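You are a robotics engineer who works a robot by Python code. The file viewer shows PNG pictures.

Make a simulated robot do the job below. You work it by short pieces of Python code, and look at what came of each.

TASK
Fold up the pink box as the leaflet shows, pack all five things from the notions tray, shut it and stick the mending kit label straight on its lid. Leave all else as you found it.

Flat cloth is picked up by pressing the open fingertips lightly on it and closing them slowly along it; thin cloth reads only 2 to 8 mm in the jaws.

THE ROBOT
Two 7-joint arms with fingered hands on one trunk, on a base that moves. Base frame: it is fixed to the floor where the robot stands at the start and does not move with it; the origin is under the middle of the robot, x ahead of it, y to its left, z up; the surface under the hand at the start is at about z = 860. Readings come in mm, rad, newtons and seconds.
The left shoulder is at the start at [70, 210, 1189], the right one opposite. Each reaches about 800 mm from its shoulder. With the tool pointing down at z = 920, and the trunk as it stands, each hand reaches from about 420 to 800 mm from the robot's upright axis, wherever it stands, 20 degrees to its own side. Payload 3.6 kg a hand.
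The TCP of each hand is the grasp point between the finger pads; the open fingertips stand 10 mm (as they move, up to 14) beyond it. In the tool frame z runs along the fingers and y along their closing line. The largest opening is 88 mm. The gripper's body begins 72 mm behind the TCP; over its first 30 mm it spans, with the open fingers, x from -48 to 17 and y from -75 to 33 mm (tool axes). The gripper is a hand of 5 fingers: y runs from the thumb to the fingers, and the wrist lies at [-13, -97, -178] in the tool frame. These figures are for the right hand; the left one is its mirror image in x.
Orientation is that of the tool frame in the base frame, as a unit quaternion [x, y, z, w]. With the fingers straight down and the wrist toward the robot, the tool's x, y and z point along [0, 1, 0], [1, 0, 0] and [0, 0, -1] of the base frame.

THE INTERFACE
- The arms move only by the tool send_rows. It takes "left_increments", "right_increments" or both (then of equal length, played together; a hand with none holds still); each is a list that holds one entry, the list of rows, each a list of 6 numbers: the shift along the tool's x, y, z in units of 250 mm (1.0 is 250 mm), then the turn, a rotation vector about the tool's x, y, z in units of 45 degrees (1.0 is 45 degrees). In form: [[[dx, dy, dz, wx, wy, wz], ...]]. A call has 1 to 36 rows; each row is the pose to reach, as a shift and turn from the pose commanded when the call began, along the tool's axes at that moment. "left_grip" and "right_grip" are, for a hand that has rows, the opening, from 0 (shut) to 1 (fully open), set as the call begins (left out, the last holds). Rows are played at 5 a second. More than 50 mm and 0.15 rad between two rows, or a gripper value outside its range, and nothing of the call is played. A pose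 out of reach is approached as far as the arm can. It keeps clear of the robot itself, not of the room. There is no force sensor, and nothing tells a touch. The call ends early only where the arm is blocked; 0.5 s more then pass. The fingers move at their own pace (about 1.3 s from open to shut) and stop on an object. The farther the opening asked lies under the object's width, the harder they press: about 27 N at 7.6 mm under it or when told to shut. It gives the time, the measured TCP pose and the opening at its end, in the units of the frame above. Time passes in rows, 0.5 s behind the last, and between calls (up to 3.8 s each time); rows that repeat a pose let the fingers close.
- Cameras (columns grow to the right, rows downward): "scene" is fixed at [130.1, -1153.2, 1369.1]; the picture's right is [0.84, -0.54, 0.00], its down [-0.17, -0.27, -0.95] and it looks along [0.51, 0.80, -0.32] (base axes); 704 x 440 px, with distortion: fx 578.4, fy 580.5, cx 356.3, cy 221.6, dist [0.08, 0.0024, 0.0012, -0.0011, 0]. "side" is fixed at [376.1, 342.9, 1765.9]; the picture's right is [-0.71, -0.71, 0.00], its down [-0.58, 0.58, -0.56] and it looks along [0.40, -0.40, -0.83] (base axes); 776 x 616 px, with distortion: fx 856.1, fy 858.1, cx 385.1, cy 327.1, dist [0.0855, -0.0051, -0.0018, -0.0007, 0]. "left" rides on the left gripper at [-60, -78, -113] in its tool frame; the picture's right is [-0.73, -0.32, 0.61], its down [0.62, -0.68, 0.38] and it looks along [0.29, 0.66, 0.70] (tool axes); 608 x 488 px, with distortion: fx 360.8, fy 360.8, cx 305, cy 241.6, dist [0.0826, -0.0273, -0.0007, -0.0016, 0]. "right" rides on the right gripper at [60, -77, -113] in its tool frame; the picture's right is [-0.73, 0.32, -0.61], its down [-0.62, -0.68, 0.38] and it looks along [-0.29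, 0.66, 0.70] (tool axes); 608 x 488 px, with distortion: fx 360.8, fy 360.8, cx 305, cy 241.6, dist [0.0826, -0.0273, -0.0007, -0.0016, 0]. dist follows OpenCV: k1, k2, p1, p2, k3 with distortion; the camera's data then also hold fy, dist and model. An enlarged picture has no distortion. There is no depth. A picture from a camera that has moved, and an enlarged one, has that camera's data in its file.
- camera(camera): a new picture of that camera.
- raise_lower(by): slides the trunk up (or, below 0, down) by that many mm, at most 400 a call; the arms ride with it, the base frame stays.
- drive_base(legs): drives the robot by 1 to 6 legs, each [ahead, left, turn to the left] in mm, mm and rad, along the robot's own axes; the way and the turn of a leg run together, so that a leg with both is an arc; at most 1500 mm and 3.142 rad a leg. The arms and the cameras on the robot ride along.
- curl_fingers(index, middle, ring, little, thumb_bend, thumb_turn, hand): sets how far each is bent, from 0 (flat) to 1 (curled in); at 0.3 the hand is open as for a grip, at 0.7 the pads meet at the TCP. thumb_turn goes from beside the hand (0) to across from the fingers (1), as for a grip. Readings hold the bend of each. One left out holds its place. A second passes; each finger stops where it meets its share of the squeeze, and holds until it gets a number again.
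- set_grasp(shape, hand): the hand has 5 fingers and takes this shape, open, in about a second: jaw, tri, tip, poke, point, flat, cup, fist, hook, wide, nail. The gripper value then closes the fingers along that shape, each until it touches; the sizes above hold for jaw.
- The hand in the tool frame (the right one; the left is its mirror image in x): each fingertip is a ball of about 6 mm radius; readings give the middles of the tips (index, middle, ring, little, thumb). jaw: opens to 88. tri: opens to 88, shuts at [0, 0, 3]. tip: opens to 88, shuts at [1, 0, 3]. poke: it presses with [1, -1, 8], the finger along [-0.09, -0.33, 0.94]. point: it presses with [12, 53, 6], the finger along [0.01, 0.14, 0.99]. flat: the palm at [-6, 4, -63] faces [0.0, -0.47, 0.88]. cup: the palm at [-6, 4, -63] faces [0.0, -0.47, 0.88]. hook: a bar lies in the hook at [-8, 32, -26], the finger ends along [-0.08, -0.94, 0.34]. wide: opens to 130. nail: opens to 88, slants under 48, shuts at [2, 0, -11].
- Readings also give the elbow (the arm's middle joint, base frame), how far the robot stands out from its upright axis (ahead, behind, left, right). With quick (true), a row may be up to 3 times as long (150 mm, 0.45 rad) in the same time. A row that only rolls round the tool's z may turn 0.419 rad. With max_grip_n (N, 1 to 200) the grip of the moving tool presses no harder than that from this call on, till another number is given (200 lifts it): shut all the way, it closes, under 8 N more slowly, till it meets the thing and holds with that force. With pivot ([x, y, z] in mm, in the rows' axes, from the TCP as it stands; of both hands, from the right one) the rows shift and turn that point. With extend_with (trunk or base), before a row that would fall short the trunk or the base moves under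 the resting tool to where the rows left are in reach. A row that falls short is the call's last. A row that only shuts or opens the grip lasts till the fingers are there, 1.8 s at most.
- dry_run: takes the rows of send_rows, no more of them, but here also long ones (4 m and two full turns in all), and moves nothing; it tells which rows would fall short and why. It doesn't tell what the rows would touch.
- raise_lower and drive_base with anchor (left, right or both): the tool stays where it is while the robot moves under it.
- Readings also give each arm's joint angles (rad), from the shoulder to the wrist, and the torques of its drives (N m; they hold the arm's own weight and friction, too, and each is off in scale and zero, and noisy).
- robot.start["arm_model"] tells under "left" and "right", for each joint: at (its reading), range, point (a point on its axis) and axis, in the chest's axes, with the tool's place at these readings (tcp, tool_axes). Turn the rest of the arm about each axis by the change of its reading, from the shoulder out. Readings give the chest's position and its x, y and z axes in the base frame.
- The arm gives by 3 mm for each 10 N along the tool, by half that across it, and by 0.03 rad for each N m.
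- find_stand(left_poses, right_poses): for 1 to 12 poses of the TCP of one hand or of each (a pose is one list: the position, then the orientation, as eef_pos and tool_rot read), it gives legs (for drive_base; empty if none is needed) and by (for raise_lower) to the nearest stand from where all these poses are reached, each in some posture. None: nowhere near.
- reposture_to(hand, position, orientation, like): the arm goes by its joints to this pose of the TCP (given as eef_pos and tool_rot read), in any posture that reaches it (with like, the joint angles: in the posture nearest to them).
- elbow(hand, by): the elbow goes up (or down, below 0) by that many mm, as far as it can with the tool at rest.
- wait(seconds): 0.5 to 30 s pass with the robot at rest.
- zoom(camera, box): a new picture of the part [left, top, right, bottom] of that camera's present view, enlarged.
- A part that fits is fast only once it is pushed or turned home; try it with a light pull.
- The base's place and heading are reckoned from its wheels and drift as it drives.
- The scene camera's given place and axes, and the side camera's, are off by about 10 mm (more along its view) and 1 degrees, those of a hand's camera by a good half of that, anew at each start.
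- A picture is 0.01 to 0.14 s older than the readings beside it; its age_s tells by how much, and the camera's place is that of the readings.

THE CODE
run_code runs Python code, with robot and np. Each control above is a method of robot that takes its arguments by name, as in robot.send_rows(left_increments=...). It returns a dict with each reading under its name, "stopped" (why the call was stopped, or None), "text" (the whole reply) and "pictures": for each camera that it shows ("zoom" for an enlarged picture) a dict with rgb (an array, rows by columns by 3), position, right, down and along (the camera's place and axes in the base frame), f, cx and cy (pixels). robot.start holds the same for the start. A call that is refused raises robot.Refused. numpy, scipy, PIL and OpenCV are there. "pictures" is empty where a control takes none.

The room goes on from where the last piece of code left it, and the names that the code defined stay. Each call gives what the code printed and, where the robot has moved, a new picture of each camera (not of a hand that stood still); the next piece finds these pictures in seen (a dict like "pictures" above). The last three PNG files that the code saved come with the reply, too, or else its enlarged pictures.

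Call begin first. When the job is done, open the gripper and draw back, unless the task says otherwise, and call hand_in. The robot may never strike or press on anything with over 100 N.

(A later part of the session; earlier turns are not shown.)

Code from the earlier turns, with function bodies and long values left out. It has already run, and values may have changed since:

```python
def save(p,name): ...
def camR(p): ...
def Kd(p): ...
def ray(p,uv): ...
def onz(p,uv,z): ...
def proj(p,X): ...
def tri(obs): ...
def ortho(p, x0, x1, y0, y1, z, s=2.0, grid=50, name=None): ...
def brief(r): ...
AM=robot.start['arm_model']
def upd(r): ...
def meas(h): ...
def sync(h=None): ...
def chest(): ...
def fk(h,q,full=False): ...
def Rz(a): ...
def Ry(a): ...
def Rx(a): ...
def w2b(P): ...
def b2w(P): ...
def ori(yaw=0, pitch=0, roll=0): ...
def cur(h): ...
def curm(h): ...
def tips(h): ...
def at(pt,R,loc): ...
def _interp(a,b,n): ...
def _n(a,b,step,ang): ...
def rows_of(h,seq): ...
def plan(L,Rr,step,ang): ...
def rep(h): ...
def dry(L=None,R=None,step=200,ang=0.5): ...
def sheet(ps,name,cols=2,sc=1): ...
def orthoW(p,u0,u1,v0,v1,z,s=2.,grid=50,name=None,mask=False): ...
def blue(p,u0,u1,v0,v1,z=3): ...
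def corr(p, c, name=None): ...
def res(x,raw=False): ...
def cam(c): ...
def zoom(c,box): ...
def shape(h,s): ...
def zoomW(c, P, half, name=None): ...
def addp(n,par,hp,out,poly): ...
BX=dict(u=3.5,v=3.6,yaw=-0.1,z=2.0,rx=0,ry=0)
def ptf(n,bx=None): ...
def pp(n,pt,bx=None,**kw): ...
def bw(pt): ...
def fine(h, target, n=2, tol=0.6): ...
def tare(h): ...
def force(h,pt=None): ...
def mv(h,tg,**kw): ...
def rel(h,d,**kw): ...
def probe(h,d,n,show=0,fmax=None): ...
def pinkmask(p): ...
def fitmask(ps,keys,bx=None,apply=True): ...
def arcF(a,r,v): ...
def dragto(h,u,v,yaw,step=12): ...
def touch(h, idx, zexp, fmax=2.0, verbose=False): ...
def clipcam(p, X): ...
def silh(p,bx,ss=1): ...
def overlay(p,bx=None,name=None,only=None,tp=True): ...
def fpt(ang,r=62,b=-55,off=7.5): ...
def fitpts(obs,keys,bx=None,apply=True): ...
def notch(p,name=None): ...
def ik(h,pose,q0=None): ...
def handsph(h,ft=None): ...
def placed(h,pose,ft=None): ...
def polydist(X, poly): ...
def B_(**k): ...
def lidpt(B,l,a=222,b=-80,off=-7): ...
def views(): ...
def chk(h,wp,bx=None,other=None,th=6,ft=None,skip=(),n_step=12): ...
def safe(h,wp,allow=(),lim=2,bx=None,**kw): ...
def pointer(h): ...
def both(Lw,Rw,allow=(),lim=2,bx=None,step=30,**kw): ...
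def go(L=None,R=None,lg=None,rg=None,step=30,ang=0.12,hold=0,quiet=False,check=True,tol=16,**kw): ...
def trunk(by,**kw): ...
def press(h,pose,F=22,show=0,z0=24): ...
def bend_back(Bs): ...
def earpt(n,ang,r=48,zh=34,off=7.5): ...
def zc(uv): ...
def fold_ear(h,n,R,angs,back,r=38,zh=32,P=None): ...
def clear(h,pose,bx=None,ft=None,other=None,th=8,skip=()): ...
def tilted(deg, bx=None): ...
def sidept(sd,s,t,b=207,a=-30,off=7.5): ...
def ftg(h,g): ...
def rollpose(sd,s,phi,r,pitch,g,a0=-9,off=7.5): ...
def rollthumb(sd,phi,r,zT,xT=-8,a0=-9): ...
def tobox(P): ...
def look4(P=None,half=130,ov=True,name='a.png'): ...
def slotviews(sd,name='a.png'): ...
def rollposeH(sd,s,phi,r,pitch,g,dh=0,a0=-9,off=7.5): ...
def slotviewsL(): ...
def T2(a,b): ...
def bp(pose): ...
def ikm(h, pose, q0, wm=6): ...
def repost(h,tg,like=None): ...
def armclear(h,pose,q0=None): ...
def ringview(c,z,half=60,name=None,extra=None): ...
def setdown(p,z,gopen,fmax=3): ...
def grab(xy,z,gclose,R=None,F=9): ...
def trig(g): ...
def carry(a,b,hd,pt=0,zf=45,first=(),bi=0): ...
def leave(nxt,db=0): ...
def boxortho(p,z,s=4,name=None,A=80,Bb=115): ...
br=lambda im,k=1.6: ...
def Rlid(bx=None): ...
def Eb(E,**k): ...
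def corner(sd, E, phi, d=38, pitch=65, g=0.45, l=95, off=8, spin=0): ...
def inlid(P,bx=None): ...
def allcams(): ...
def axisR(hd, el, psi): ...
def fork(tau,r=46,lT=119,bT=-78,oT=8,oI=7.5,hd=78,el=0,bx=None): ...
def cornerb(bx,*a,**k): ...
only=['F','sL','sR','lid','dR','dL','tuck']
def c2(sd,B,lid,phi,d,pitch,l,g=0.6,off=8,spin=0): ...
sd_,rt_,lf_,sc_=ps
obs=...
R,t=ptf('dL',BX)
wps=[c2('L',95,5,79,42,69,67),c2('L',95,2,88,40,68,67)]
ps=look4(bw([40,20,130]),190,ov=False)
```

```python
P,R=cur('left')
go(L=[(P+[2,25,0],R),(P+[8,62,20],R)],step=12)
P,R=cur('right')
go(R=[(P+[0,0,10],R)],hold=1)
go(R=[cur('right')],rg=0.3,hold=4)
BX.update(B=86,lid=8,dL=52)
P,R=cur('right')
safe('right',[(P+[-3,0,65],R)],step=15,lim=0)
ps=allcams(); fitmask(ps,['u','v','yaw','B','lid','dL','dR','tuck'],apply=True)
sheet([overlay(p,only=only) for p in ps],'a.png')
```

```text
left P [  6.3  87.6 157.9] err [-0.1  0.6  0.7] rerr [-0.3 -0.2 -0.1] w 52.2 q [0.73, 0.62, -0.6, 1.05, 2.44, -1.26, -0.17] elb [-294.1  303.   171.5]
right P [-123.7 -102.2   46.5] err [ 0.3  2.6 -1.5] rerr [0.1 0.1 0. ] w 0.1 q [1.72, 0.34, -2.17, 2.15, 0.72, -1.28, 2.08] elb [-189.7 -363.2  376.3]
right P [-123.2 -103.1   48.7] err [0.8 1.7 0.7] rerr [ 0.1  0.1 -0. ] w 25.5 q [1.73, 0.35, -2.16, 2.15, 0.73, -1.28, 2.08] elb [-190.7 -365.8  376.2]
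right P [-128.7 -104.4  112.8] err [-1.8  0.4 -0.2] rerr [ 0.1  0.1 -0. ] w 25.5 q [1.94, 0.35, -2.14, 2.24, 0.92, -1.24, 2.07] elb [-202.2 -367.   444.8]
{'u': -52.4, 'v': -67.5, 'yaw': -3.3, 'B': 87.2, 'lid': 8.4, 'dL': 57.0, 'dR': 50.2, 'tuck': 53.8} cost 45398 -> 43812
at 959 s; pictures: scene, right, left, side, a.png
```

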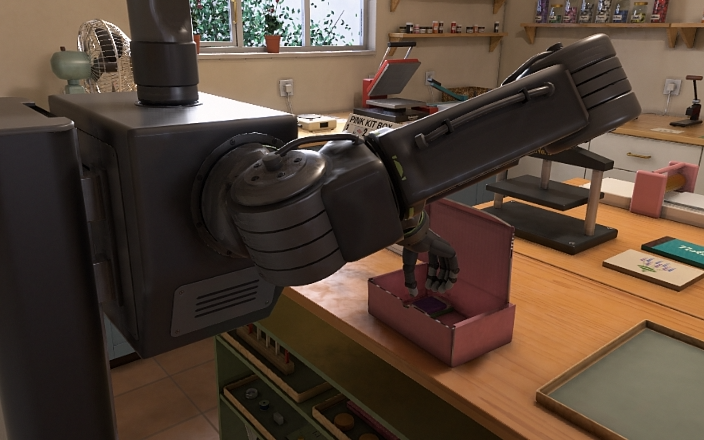

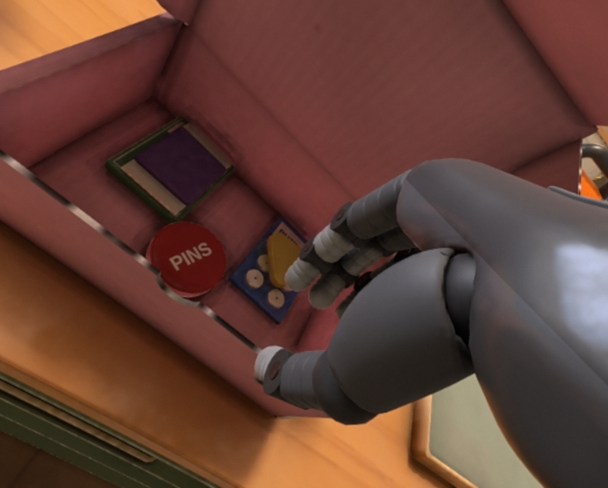

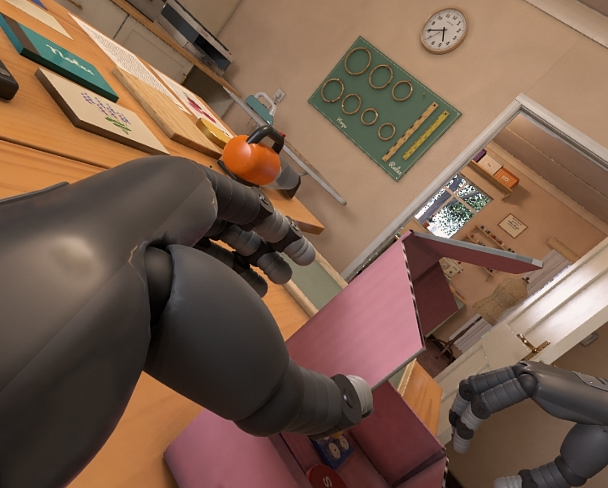

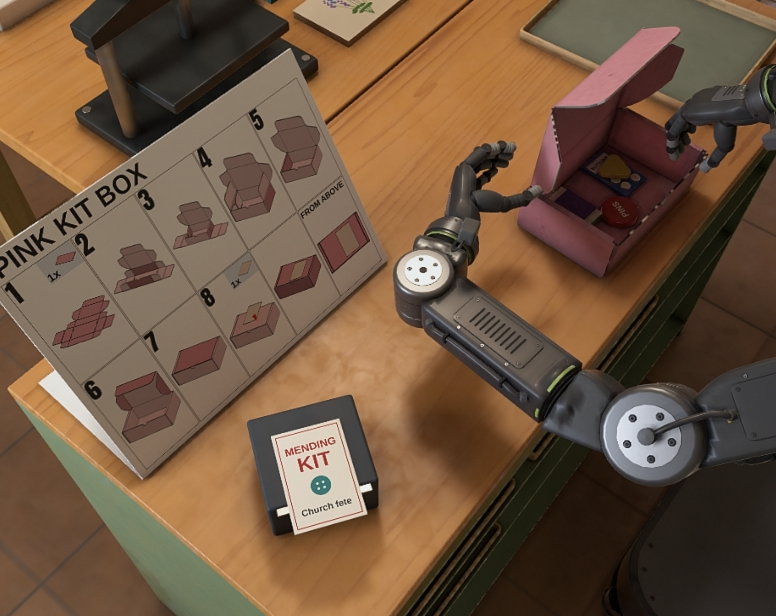

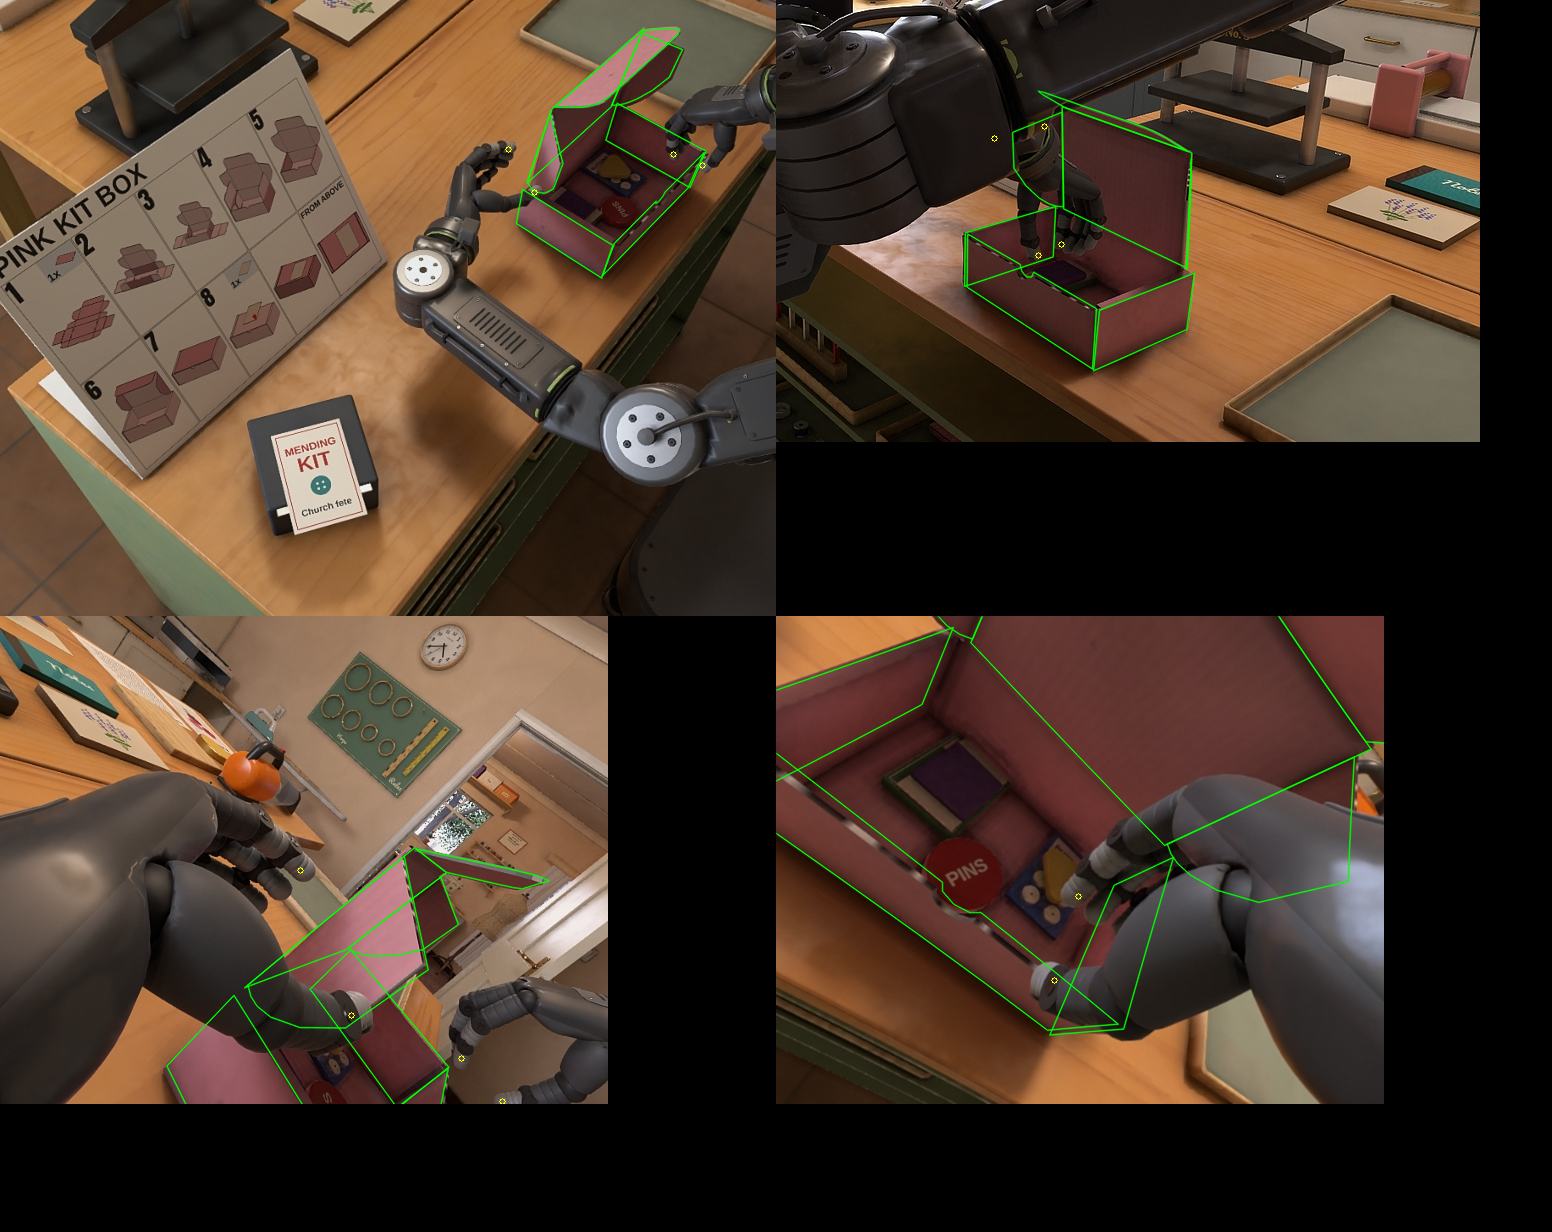

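```python
BX.update(F=85,v=-67,dL=53,dR=51)
for pt in (58,65,72):
    g=((42+9.5)/np.sin(np.radians(pt))-12.5)/88
    for E,B,l in ((84,87,98),(60,92,95),(40,92,92),(32,92,90)):
        b=B_(B=B,lid=180-B-E,dL=92,dR=92)
        w=c2('R',B,180-B-E,92,42,pt,l,g=g,off=8)
        T=w[0]+ftg('right',g)@w[1].T
        print(pt,round(g,2),E,w[0],clear('right',w,b,ft=ftg('right',g),th=6), inlid(T,b)[:3].round(0).tolist() if E==84 else '')
```

```text
58 0.55 84 [  -9.8 -158.6  167.8] ['idx-lid 1', 'mid-lid 2', 'ring-lid 3', 'thumb-dR -0'] [[103.0, -70.0, 9.0], [89.0, -70.0, 9.0], [75.0, -73.0, 11.0]]
58 0.55 60 [ -51.1 -156.2  146.6] ['idx-lid 1', 'mid-lid 2', 'ring-lid 3', 'thumb-dR 0'] 
58 0.55 40 [ -70.7 -155.1  119.5] ['idx-lid 1', 'mid-lid 2', 'ring-lid 3', 'thumb-dR -0'] 
58 0.55 32 [ -74.8 -154.8  106.8] ['idx-lid 1', 'mid-lid 2', 'ring-lid 3', 'thumb-sR 6', 'thumb-tR 3', 'thumb-iR 3', 'thumb-dR 0'] 
65 0.5 84 [ -10.2 -162.8  167.8] ['idx-lid 2', 'mid-lid 2', 'ring-lid 3', 'thumb-dR -0'] [[103.0, -78.0, 9.0], [89.0, -78.0, 9.0], [75.0, -81.0, 11.0]]
65 0.5 60 [ -51.5 -160.4  146.5] ['idx-lid 2', 'mid-lid 2', 'ring-lid 3', 'thumb-dR 0'] 
65 0.5 40 [ -71.1 -159.3  119.3] ['idx-lid 2', 'mid-lid 2', 'ring-lid 3', 'thumb-dR -0'] 
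65 0.5 32 [ -75.2 -159.1  106.6] ['idx-lid 2', 'mid-lid 2', 'ring-lid 3', 'thumb-sR 6', 'thumb-tR 3', 'thumb-iR 3', 'thumb-dR 0'] 
72 0.47 84 [ -10.7 -166.5  167.7] ['idx-lid 2', 'mid-lid 2', 'ring-lid 3', 'ring-dR 6', 'thumb-dR -0'] [[103.0, -86.0, 9.0], [89.0, -85.0, 9.0], [75.0, -89.0, 10.0]]
72 0.47 60 [ -51.9 -164.2  146.4] ['idx-lid 2', 'mid-lid 2', 'ring-lid 3', 'ring-dR 6', 'thumb-dR 0'] 
72 0.47 40 [ -71.4 -163.   119.1] ['idx-lid 2', 'mid-lid 2', 'ring-lid 3', 'ring-dR 6', 'thumb-dR -0'] 
72 0.47 32 [ -75.5 -162.8  106.4] ['idx-lid 2', 'mid-lid 2', 'ring-lid 3', 'thumb-sR 5', 'thumb-tR 3', 'thumb-iR 3', 'ring-dR 6', 'thumb-dR 0', 'wrist-tray -4']
at 959 s; pictures: none, as the robot has not moved
```

```python
def pre(sd,off=22): return c2(sd,87,8.4,52,44,66,98,g=0.62,off=off)
wr1=(pre('R')[0]+[0,-50,0],pre('R')[1]); wr2=(np.array([-110,-230,150.]),ori(45,30))
print(dry(R=[wr2,wr1,pre('R')],step=100,ang=0.3).split('\n')[0])
safe('right',[wr2,wr1],rg=0.62,step=30)
go(L=[pre('L')],R=[pre('R')],lg=0.62,step=12,hold=1)
ps=allcams(); fitmask(ps,['u','v','yaw','B','lid','dL','dR','tuck'],apply=False)
sheet([overlay(p,only=only) for p in ps],'a.png')
```

```text
every row is in reach
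right P [  14.4 -250.3  171.1] err [-0.1  0.3  0.6] rerr [-0.1 -0.   0. ] w 55.3 q [1.5, 0.81, -2.15, 1.14, 0.6, 1.13, 2.37] elb [-255.5 -491.6  310.1]
left P [ 30.3  58.6 169.8] err [ 0.9  0.6 -0.7] rerr [-0.2 -0.3 -0.1] w 53.7 q [0.84, 0.53, -0.65, 0.96, 2.41, -1.27, -0.12] elb [-265.4  279.2  179.1]
right P [  14.4 -198.7  169.9] err [-0.1  1.9 -0.6] rerr [-0.  -0.1 -0. ] w 55.3 q [1.49, 0.77, -2.11, 1.24, 0.62, 0.99, 2.32] elb [-249.4 -483.   314. ]
{'u': -53.5, 'v': -66.7, 'yaw': -2.9, 'B': 87.4, 'lid': 6.9, 'dL': 55.4, 'dR': 59.9, 'tuck': 56.9} cost 58755 -> 56598
at 966 s; pictures: scene, right, left, side, a.png
```

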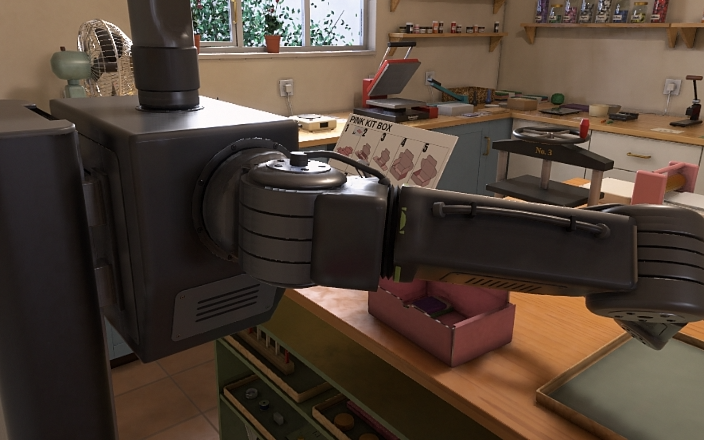

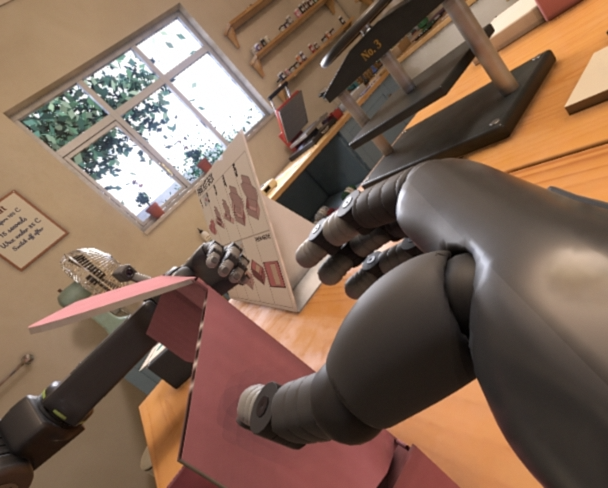

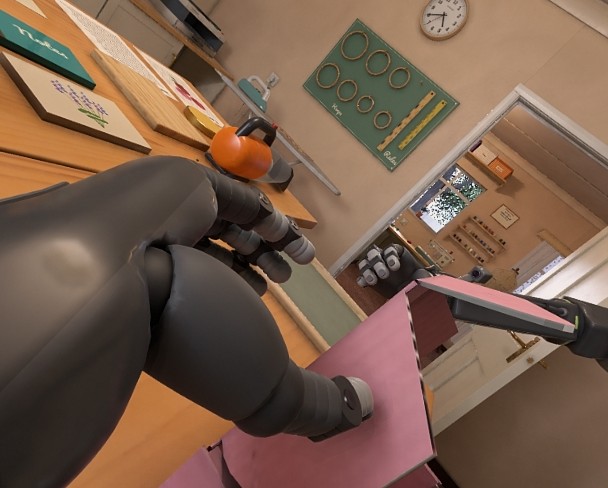

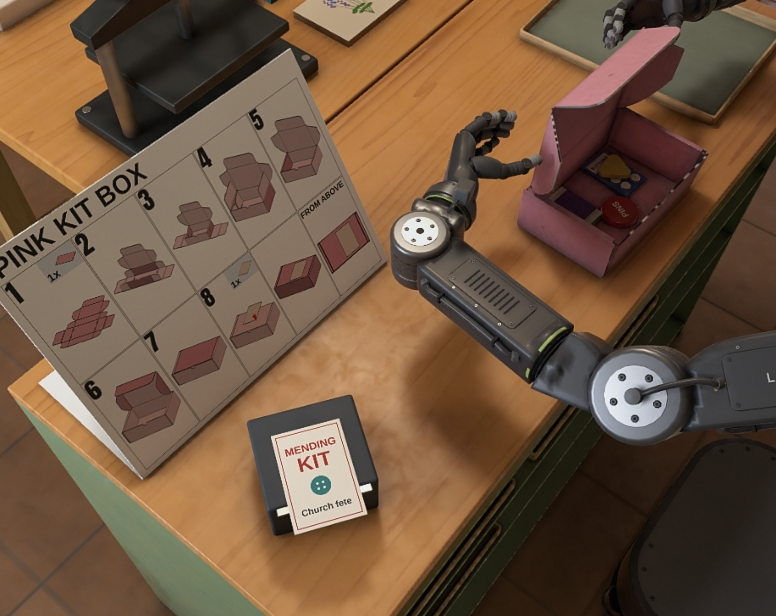

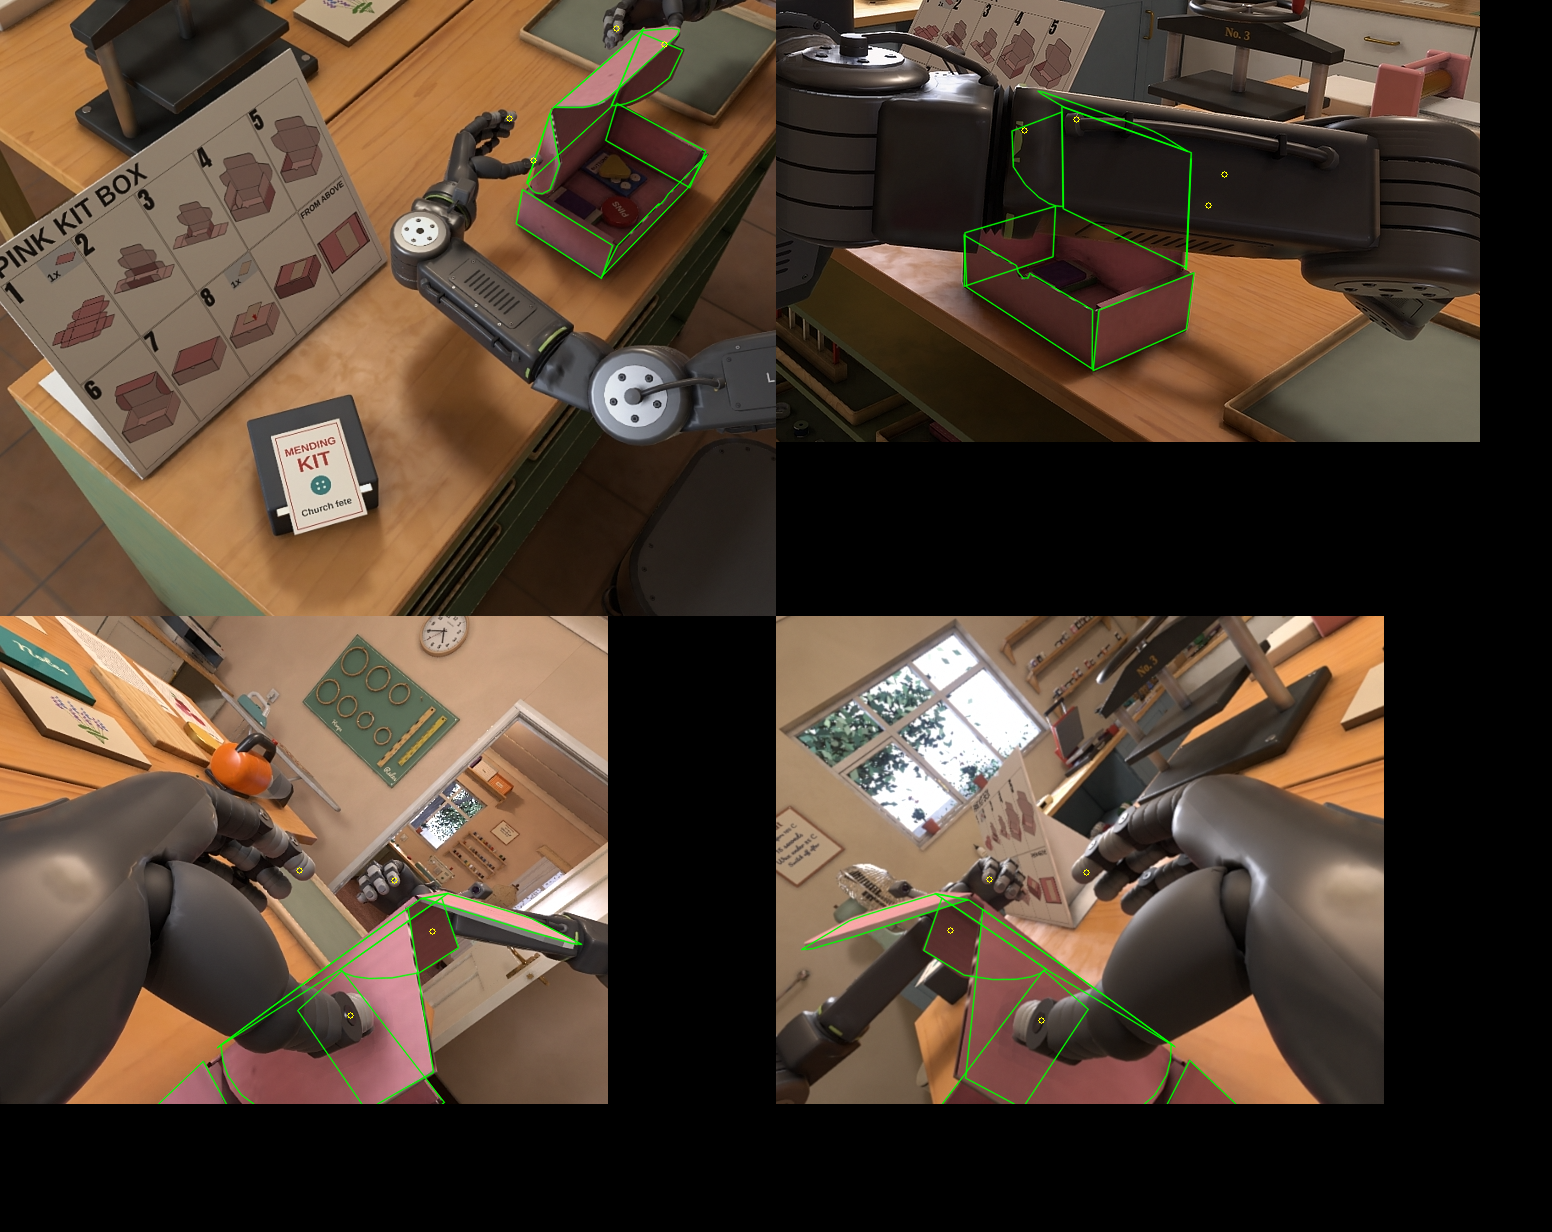

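```python
def path(sd,L):
    return [c2(sd,B,180-B-E,ph,d,pt,l,g=g) for (B,E,ph,d,pt,l,g) in L]
SQ=[(87,84.6,52,44,66,98,.62),(88,83,65,44,66,98,.62),(89,82,80,43,65,98,.62),(89,82,92,42,65,98,.62)]
DN=[(90,75,93,42,65,97,.5),(92,65,93,42,65,95,.5),(93,55,93,42,65,93,.5),(93,45,93,42,65,91,.5),(93,38,93,42,65,90,.5)]
print(dry(L=path('L',SQ+DN),R=path('R',SQ+DN)))
print(np.round(AM['right']['range'],2).tolist())
for h,sd in (('left','L'),('right','R')):
    q=None
    for w in path(sd,SQ+DN):
        q,e=ik(h,w,q); print(h,np.round(q,2).tolist(),round(e,1))
```

```text
every row is in reach
left fingertips at the last pose, as now bent (base frame): [[741.0, -376.0, 1001.0], [752.0, -375.0, 992.0], [763.0, -372.0, 985.0], [776.0, -363.0, 983.0], [706.0, -349.0, 951.0]]
right fingertips at the last pose, as now bent (base frame): [[747.0, -526.0, 1000.0], [759.0, -526.0, 991.0], [771.0, -528.0, 984.0], [784.0, -536.0, 981.0], [716.0, -557.0, 949.0]]
[[-1.15, 2.97], [-0.4, 2.57], [-2.57, 2.57], [0.03, 2.51], [-2.86, 2.86], [-1.41, 1.41], [-3.0, 3.0]]
left [0.8, 0.55, -0.65, 1.05, 2.4, -1.22, -0.09] 0.0
left [0.76, 0.57, -0.64, 1.13, 2.4, -1.18, -0.1] 0.0
left [0.74, 0.57, -0.64, 1.17, 2.4, -1.16, -0.11] 0.0
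left [0.73, 0.56, -0.65, 1.19, 2.39, -1.14, -0.1] 0.0
left [0.67, 0.58, -0.61, 1.27, 2.39, -1.13, -0.22] 0.0
left [0.59, 0.58, -0.55, 1.31, 2.39, -1.15, -0.41] 0.0
left [0.54, 0.56, -0.5, 1.33, 2.39, -1.18, -0.6] 0.0
left [0.49, 0.54, -0.46, 1.33, 2.38, -1.23, -0.79] 0.0
left [0.47, 0.52, -0.44, 1.31, 2.37, -1.27, -0.93] 0.0
right [1.49, 0.78, -2.1, 1.3, 0.63, 0.95, 2.29] 0.0
right [1.49, 0.8, -2.09, 1.36, 0.64, 0.92, 2.24] 0.0
right [1.48, 0.79, -2.08, 1.39, 0.64, 0.9, 2.21] 0.0
right [1.48, 0.78, -2.07, 1.4, 0.65, 0.88, 2.19] 0.0
right [1.44, 0.82, -2.04, 1.46, 0.64, 0.87, 2.04] 0.0
right [1.38, 0.85, -1.99, 1.5, 0.62, 0.88, 1.84] 0.0
right [1.32, 0.87, -1.94, 1.52, 0.59, 0.9, 1.64] 0.0
right [1.26, 0.87, -1.91, 1.51, 0.57, 0.94, 1.46] 0.0
right [1.23, 0.86, -1.88, 1.5, 0.54, 0.97, 1.34] 0.0
at 966 s; pictures: scene, side
```

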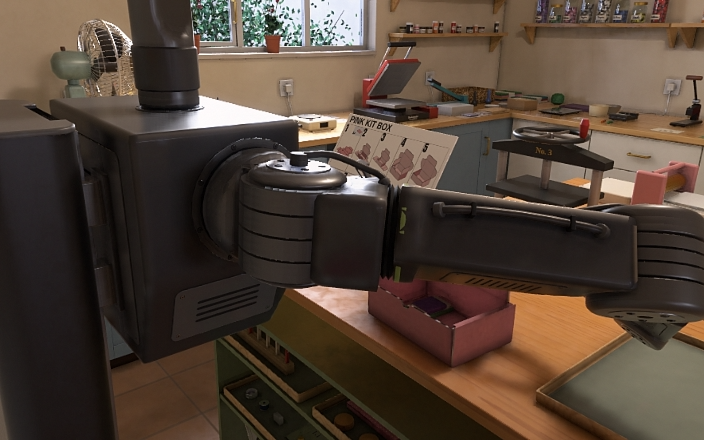

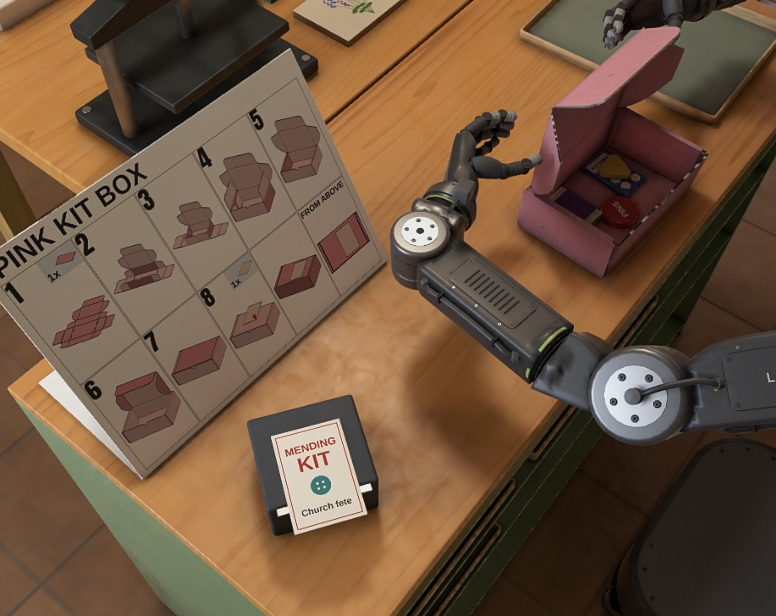

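```python
BX.update(u=-53,v=-66.8,yaw=-3.1)
go(L=path('L',SQ),R=path('R',SQ),step=5,hold=1)
ps=look4(bw([30,0,130]),190,ov=False)
BX.update(B=89,lid=9,dL=92,dR=92)
sheet([overlay(p,only=only) for p in ps],'b.png')
```

```text
left P [ -2.4  24.  169. ] err [-0.7  2.4  1.5] rerr [-0.3 -0.1 -0. ] w 56.5 q [0.72, 0.56, -0.63, 1.21, 2.38, -1.14, -0.1] elb [-290.3  286.5  157.1]
right P [ -12.2 -159.3  167.8] err [-0.6  0.9  0.3] rerr [-0.1  0.   0. ] w 55.0 q [1.47, 0.78, -2.06, 1.4, 0.64, 0.88, 2.2] elb [-253.5 -479.6  307.5]
at 969 s; pictures: scene, right, left, side, a.png, b.png
```

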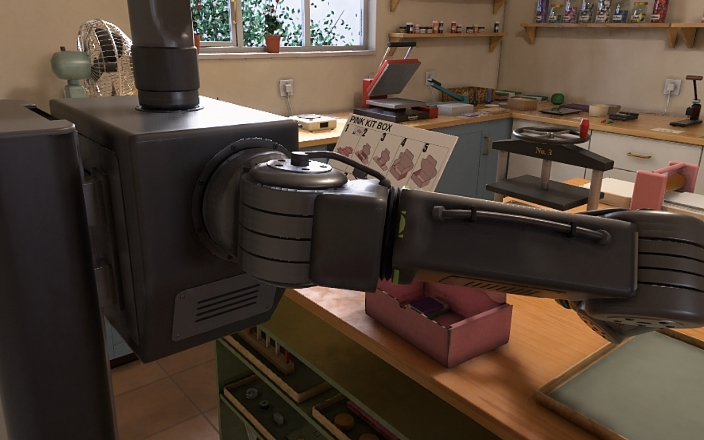

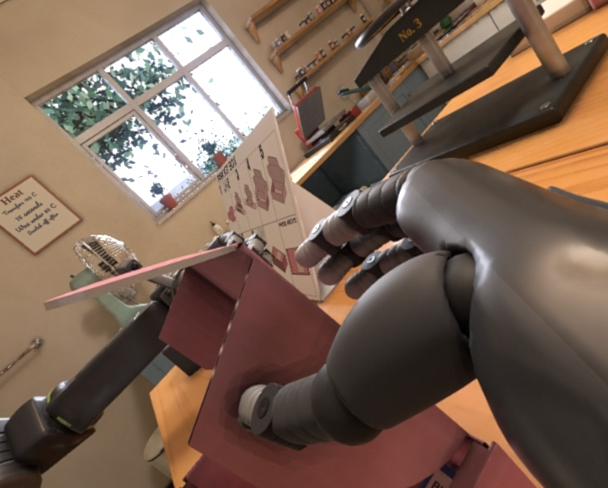

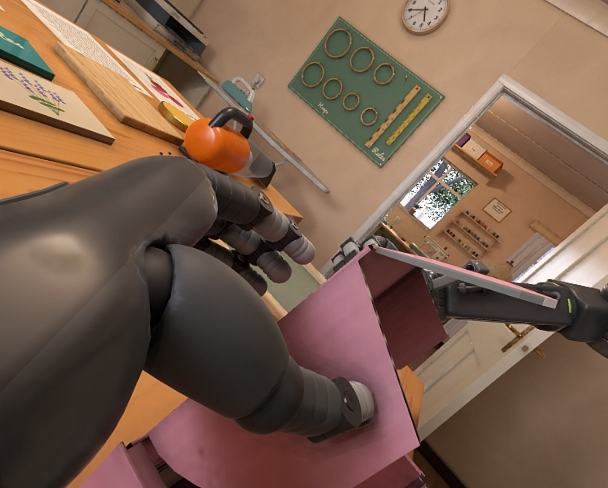

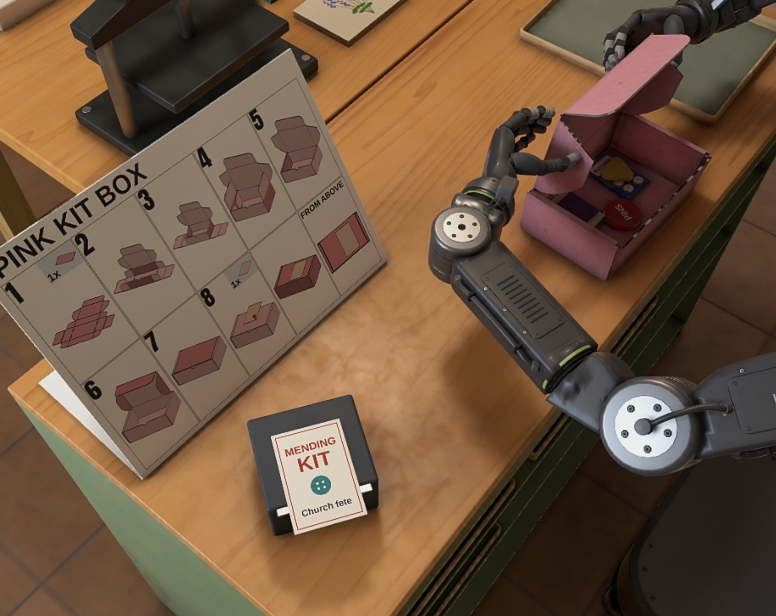

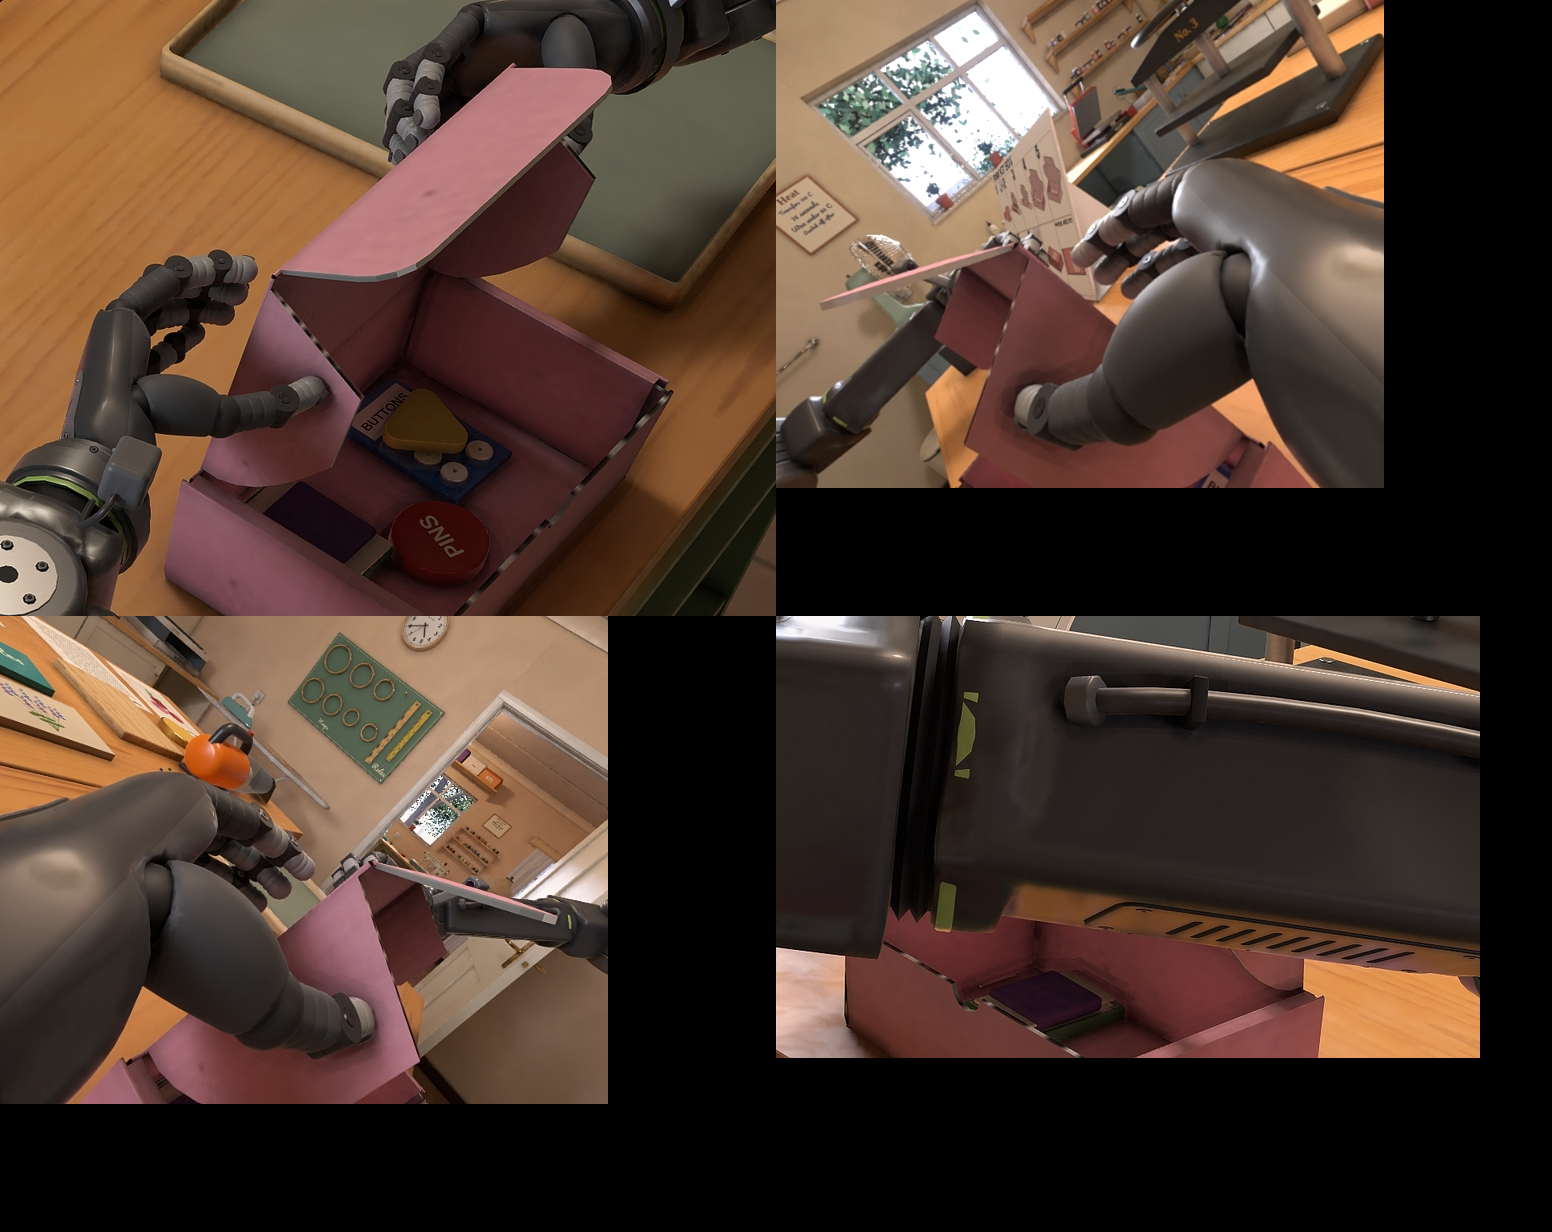

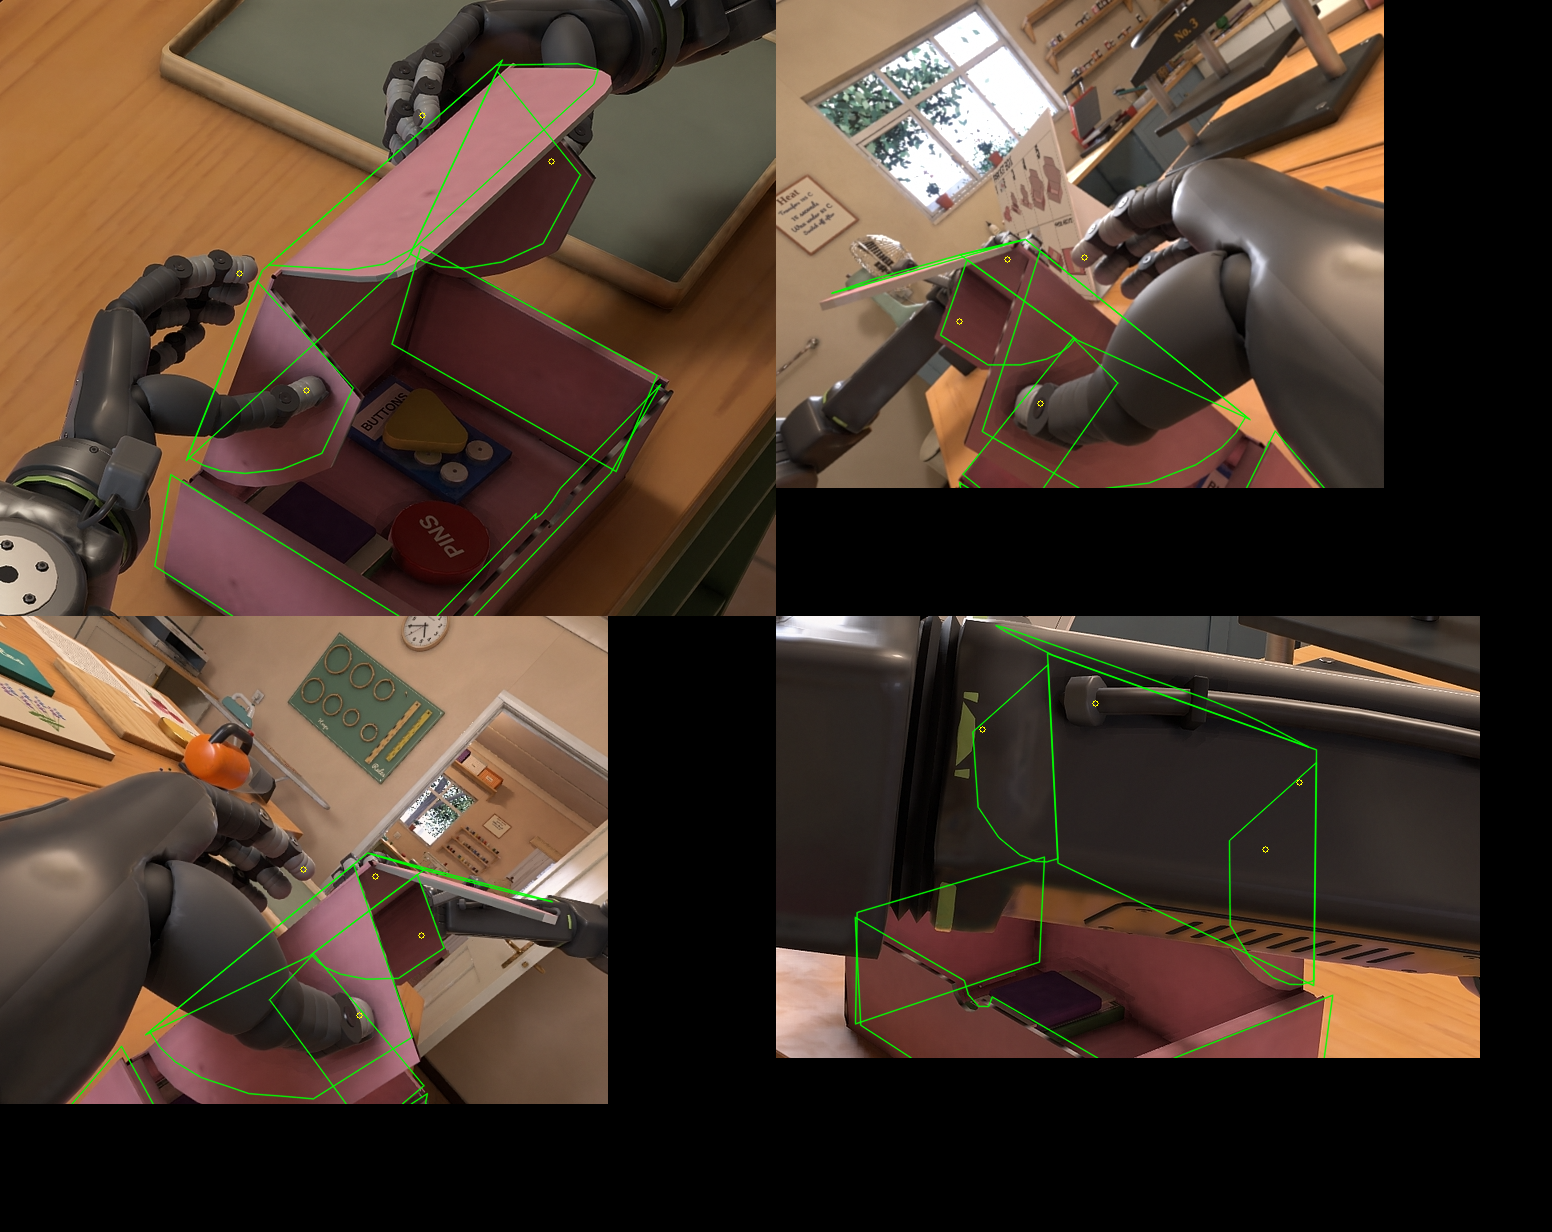

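```python
sd_,rt_,lf_,sc_=ps
obs=[(sd_,'dL',(247,157),(360,398)),(sd_,'dL',(200,157),(332,466)),(sd_,'lid',(275,-97),(514,65)),(sd_,'lid',(275,97),(274,277)),
(sd_,'dR',(247,-157),(595,178)),(sd_,'dR',(200,-157),(557,253)),
(lf_,'dL',(247,157),(419,1060-616)),(lf_,'lid',(275,97),(366,864-616)),(lf_,'dR',(247,-157),(446,953-616)),
(rt_,'dR',(247,-157),(966-776,444)),(rt_,'dL',(247,157),(936-776,338)),(rt_,'lid',(275,-97),(1019-776,247)),
(sd_,'sL',(71,108),(166,579)),(sd_,'sL',(71,177.5),(180,481)),(sd_,'sR',(-71,-177.5),(665,380)),(sc_,'sR',(71,-177.5),(1324-776,997-616)),(sc_,'sL',(-71,108),(846-776,1026-616))]
fitpts(obs,['u','v','yaw','B','lid','dL','dR'])
for h,n in (('left','dL'),('right','dR')):
    R,t=ptf(n,BX); print((tips(h)[4]-t)@R, inlid(tips(h)[[0,1,2,4]]).round(1).tolist())
sheet([overlay(p,only=only) for p in ps],'a.png')
```

```text
{'u': -59.2, 'v': -66.2, 'yaw': -2.9, 'B': 89.4, 'lid': 8.2, 'dL': 88.1, 'dR': 91.2} res mm [0.4, 1.9, 1.1, 0.6, 1.7, 3.2, 2.5, 4.8, 3.1, 1.2, 2.7, 2.0, 3.5, 0.3, 1.0, 0.2, 0.2]
[238.3 135.1  -6.9] [[103.5, 76.5, 23.5], [88.9, 76.2, 23.8], [75.8, 78.2, 25.3], [98.8, 105.2, -37.9]]
[ 236.4 -134.    -6.4] [[102.6, -73.1, 22.4], [89.2, -74.4, 23.4], [74.6, -76.2, 25.9], [96.9, -102.6, -37.1]]
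at 969 s; pictures: a.png
```

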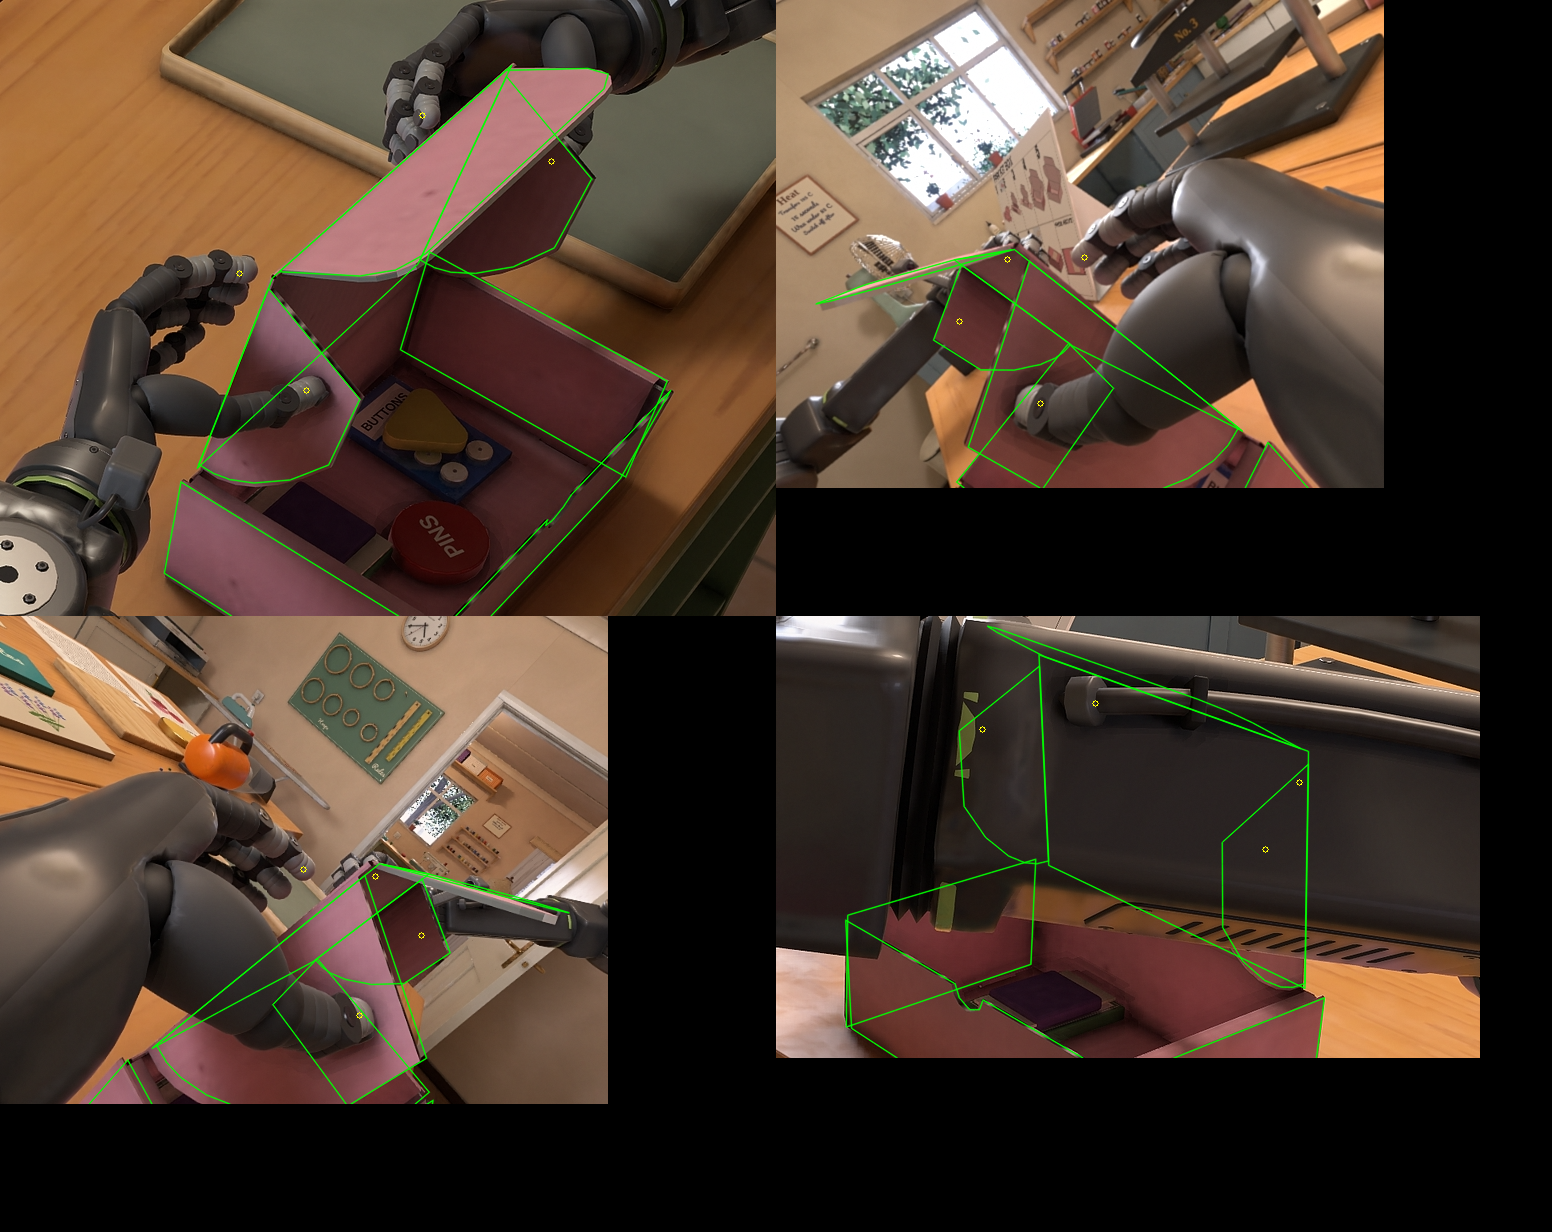

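```python
def path(sd,L):
    return [c2(sd,B,180-B-E,ph,d,pt,l,g=g,off=6.7) for (B,E,ph,d,pt,l,g) in L]
def two(L,**k): return go(L=path('L',L),R=path('R',L),**k)
two([(89.4,82.4,93,37.5,65,97,.54)],lg=.54,rg=.54,hold=1,quiet=True)
two([(89.4,82.4,94,37.5,65,96,.45)],lg=.45,rg=.45,hold=1,quiet=True)
two([(90.5,76,94,38,65,94,.45),(92,70,94,38,65,92,.45)],step=4,hold=1)
ps=look4(bw([20,0,120]),190,ov=False)
BX.update(B=92,lid=18,dL=94,dR=94)
sheet([overlay(p,only=only) for p in ps],'b.png')
```

```text
left P [-32.2  24.6 154.8] err [-0.4  0.3  1.1] rerr [ 0.1  0.  -0.2] w 39.3 q [0.61, 0.59, -0.57, 1.32, 2.39, -1.12, -0.32] elb [-312.1  293.   144.5]
right P [ -42.1 -159.3  154.5] err [-1.  -0.4  0.8] rerr [0.1 0.  0.2] w 38.7 q [1.41, 0.84, -2.02, 1.49, 0.63, 0.88, 1.93] elb [-264.4 -495.2  295.1]
at 973 s; pictures: scene, right, left, side, a.png, b.png
```

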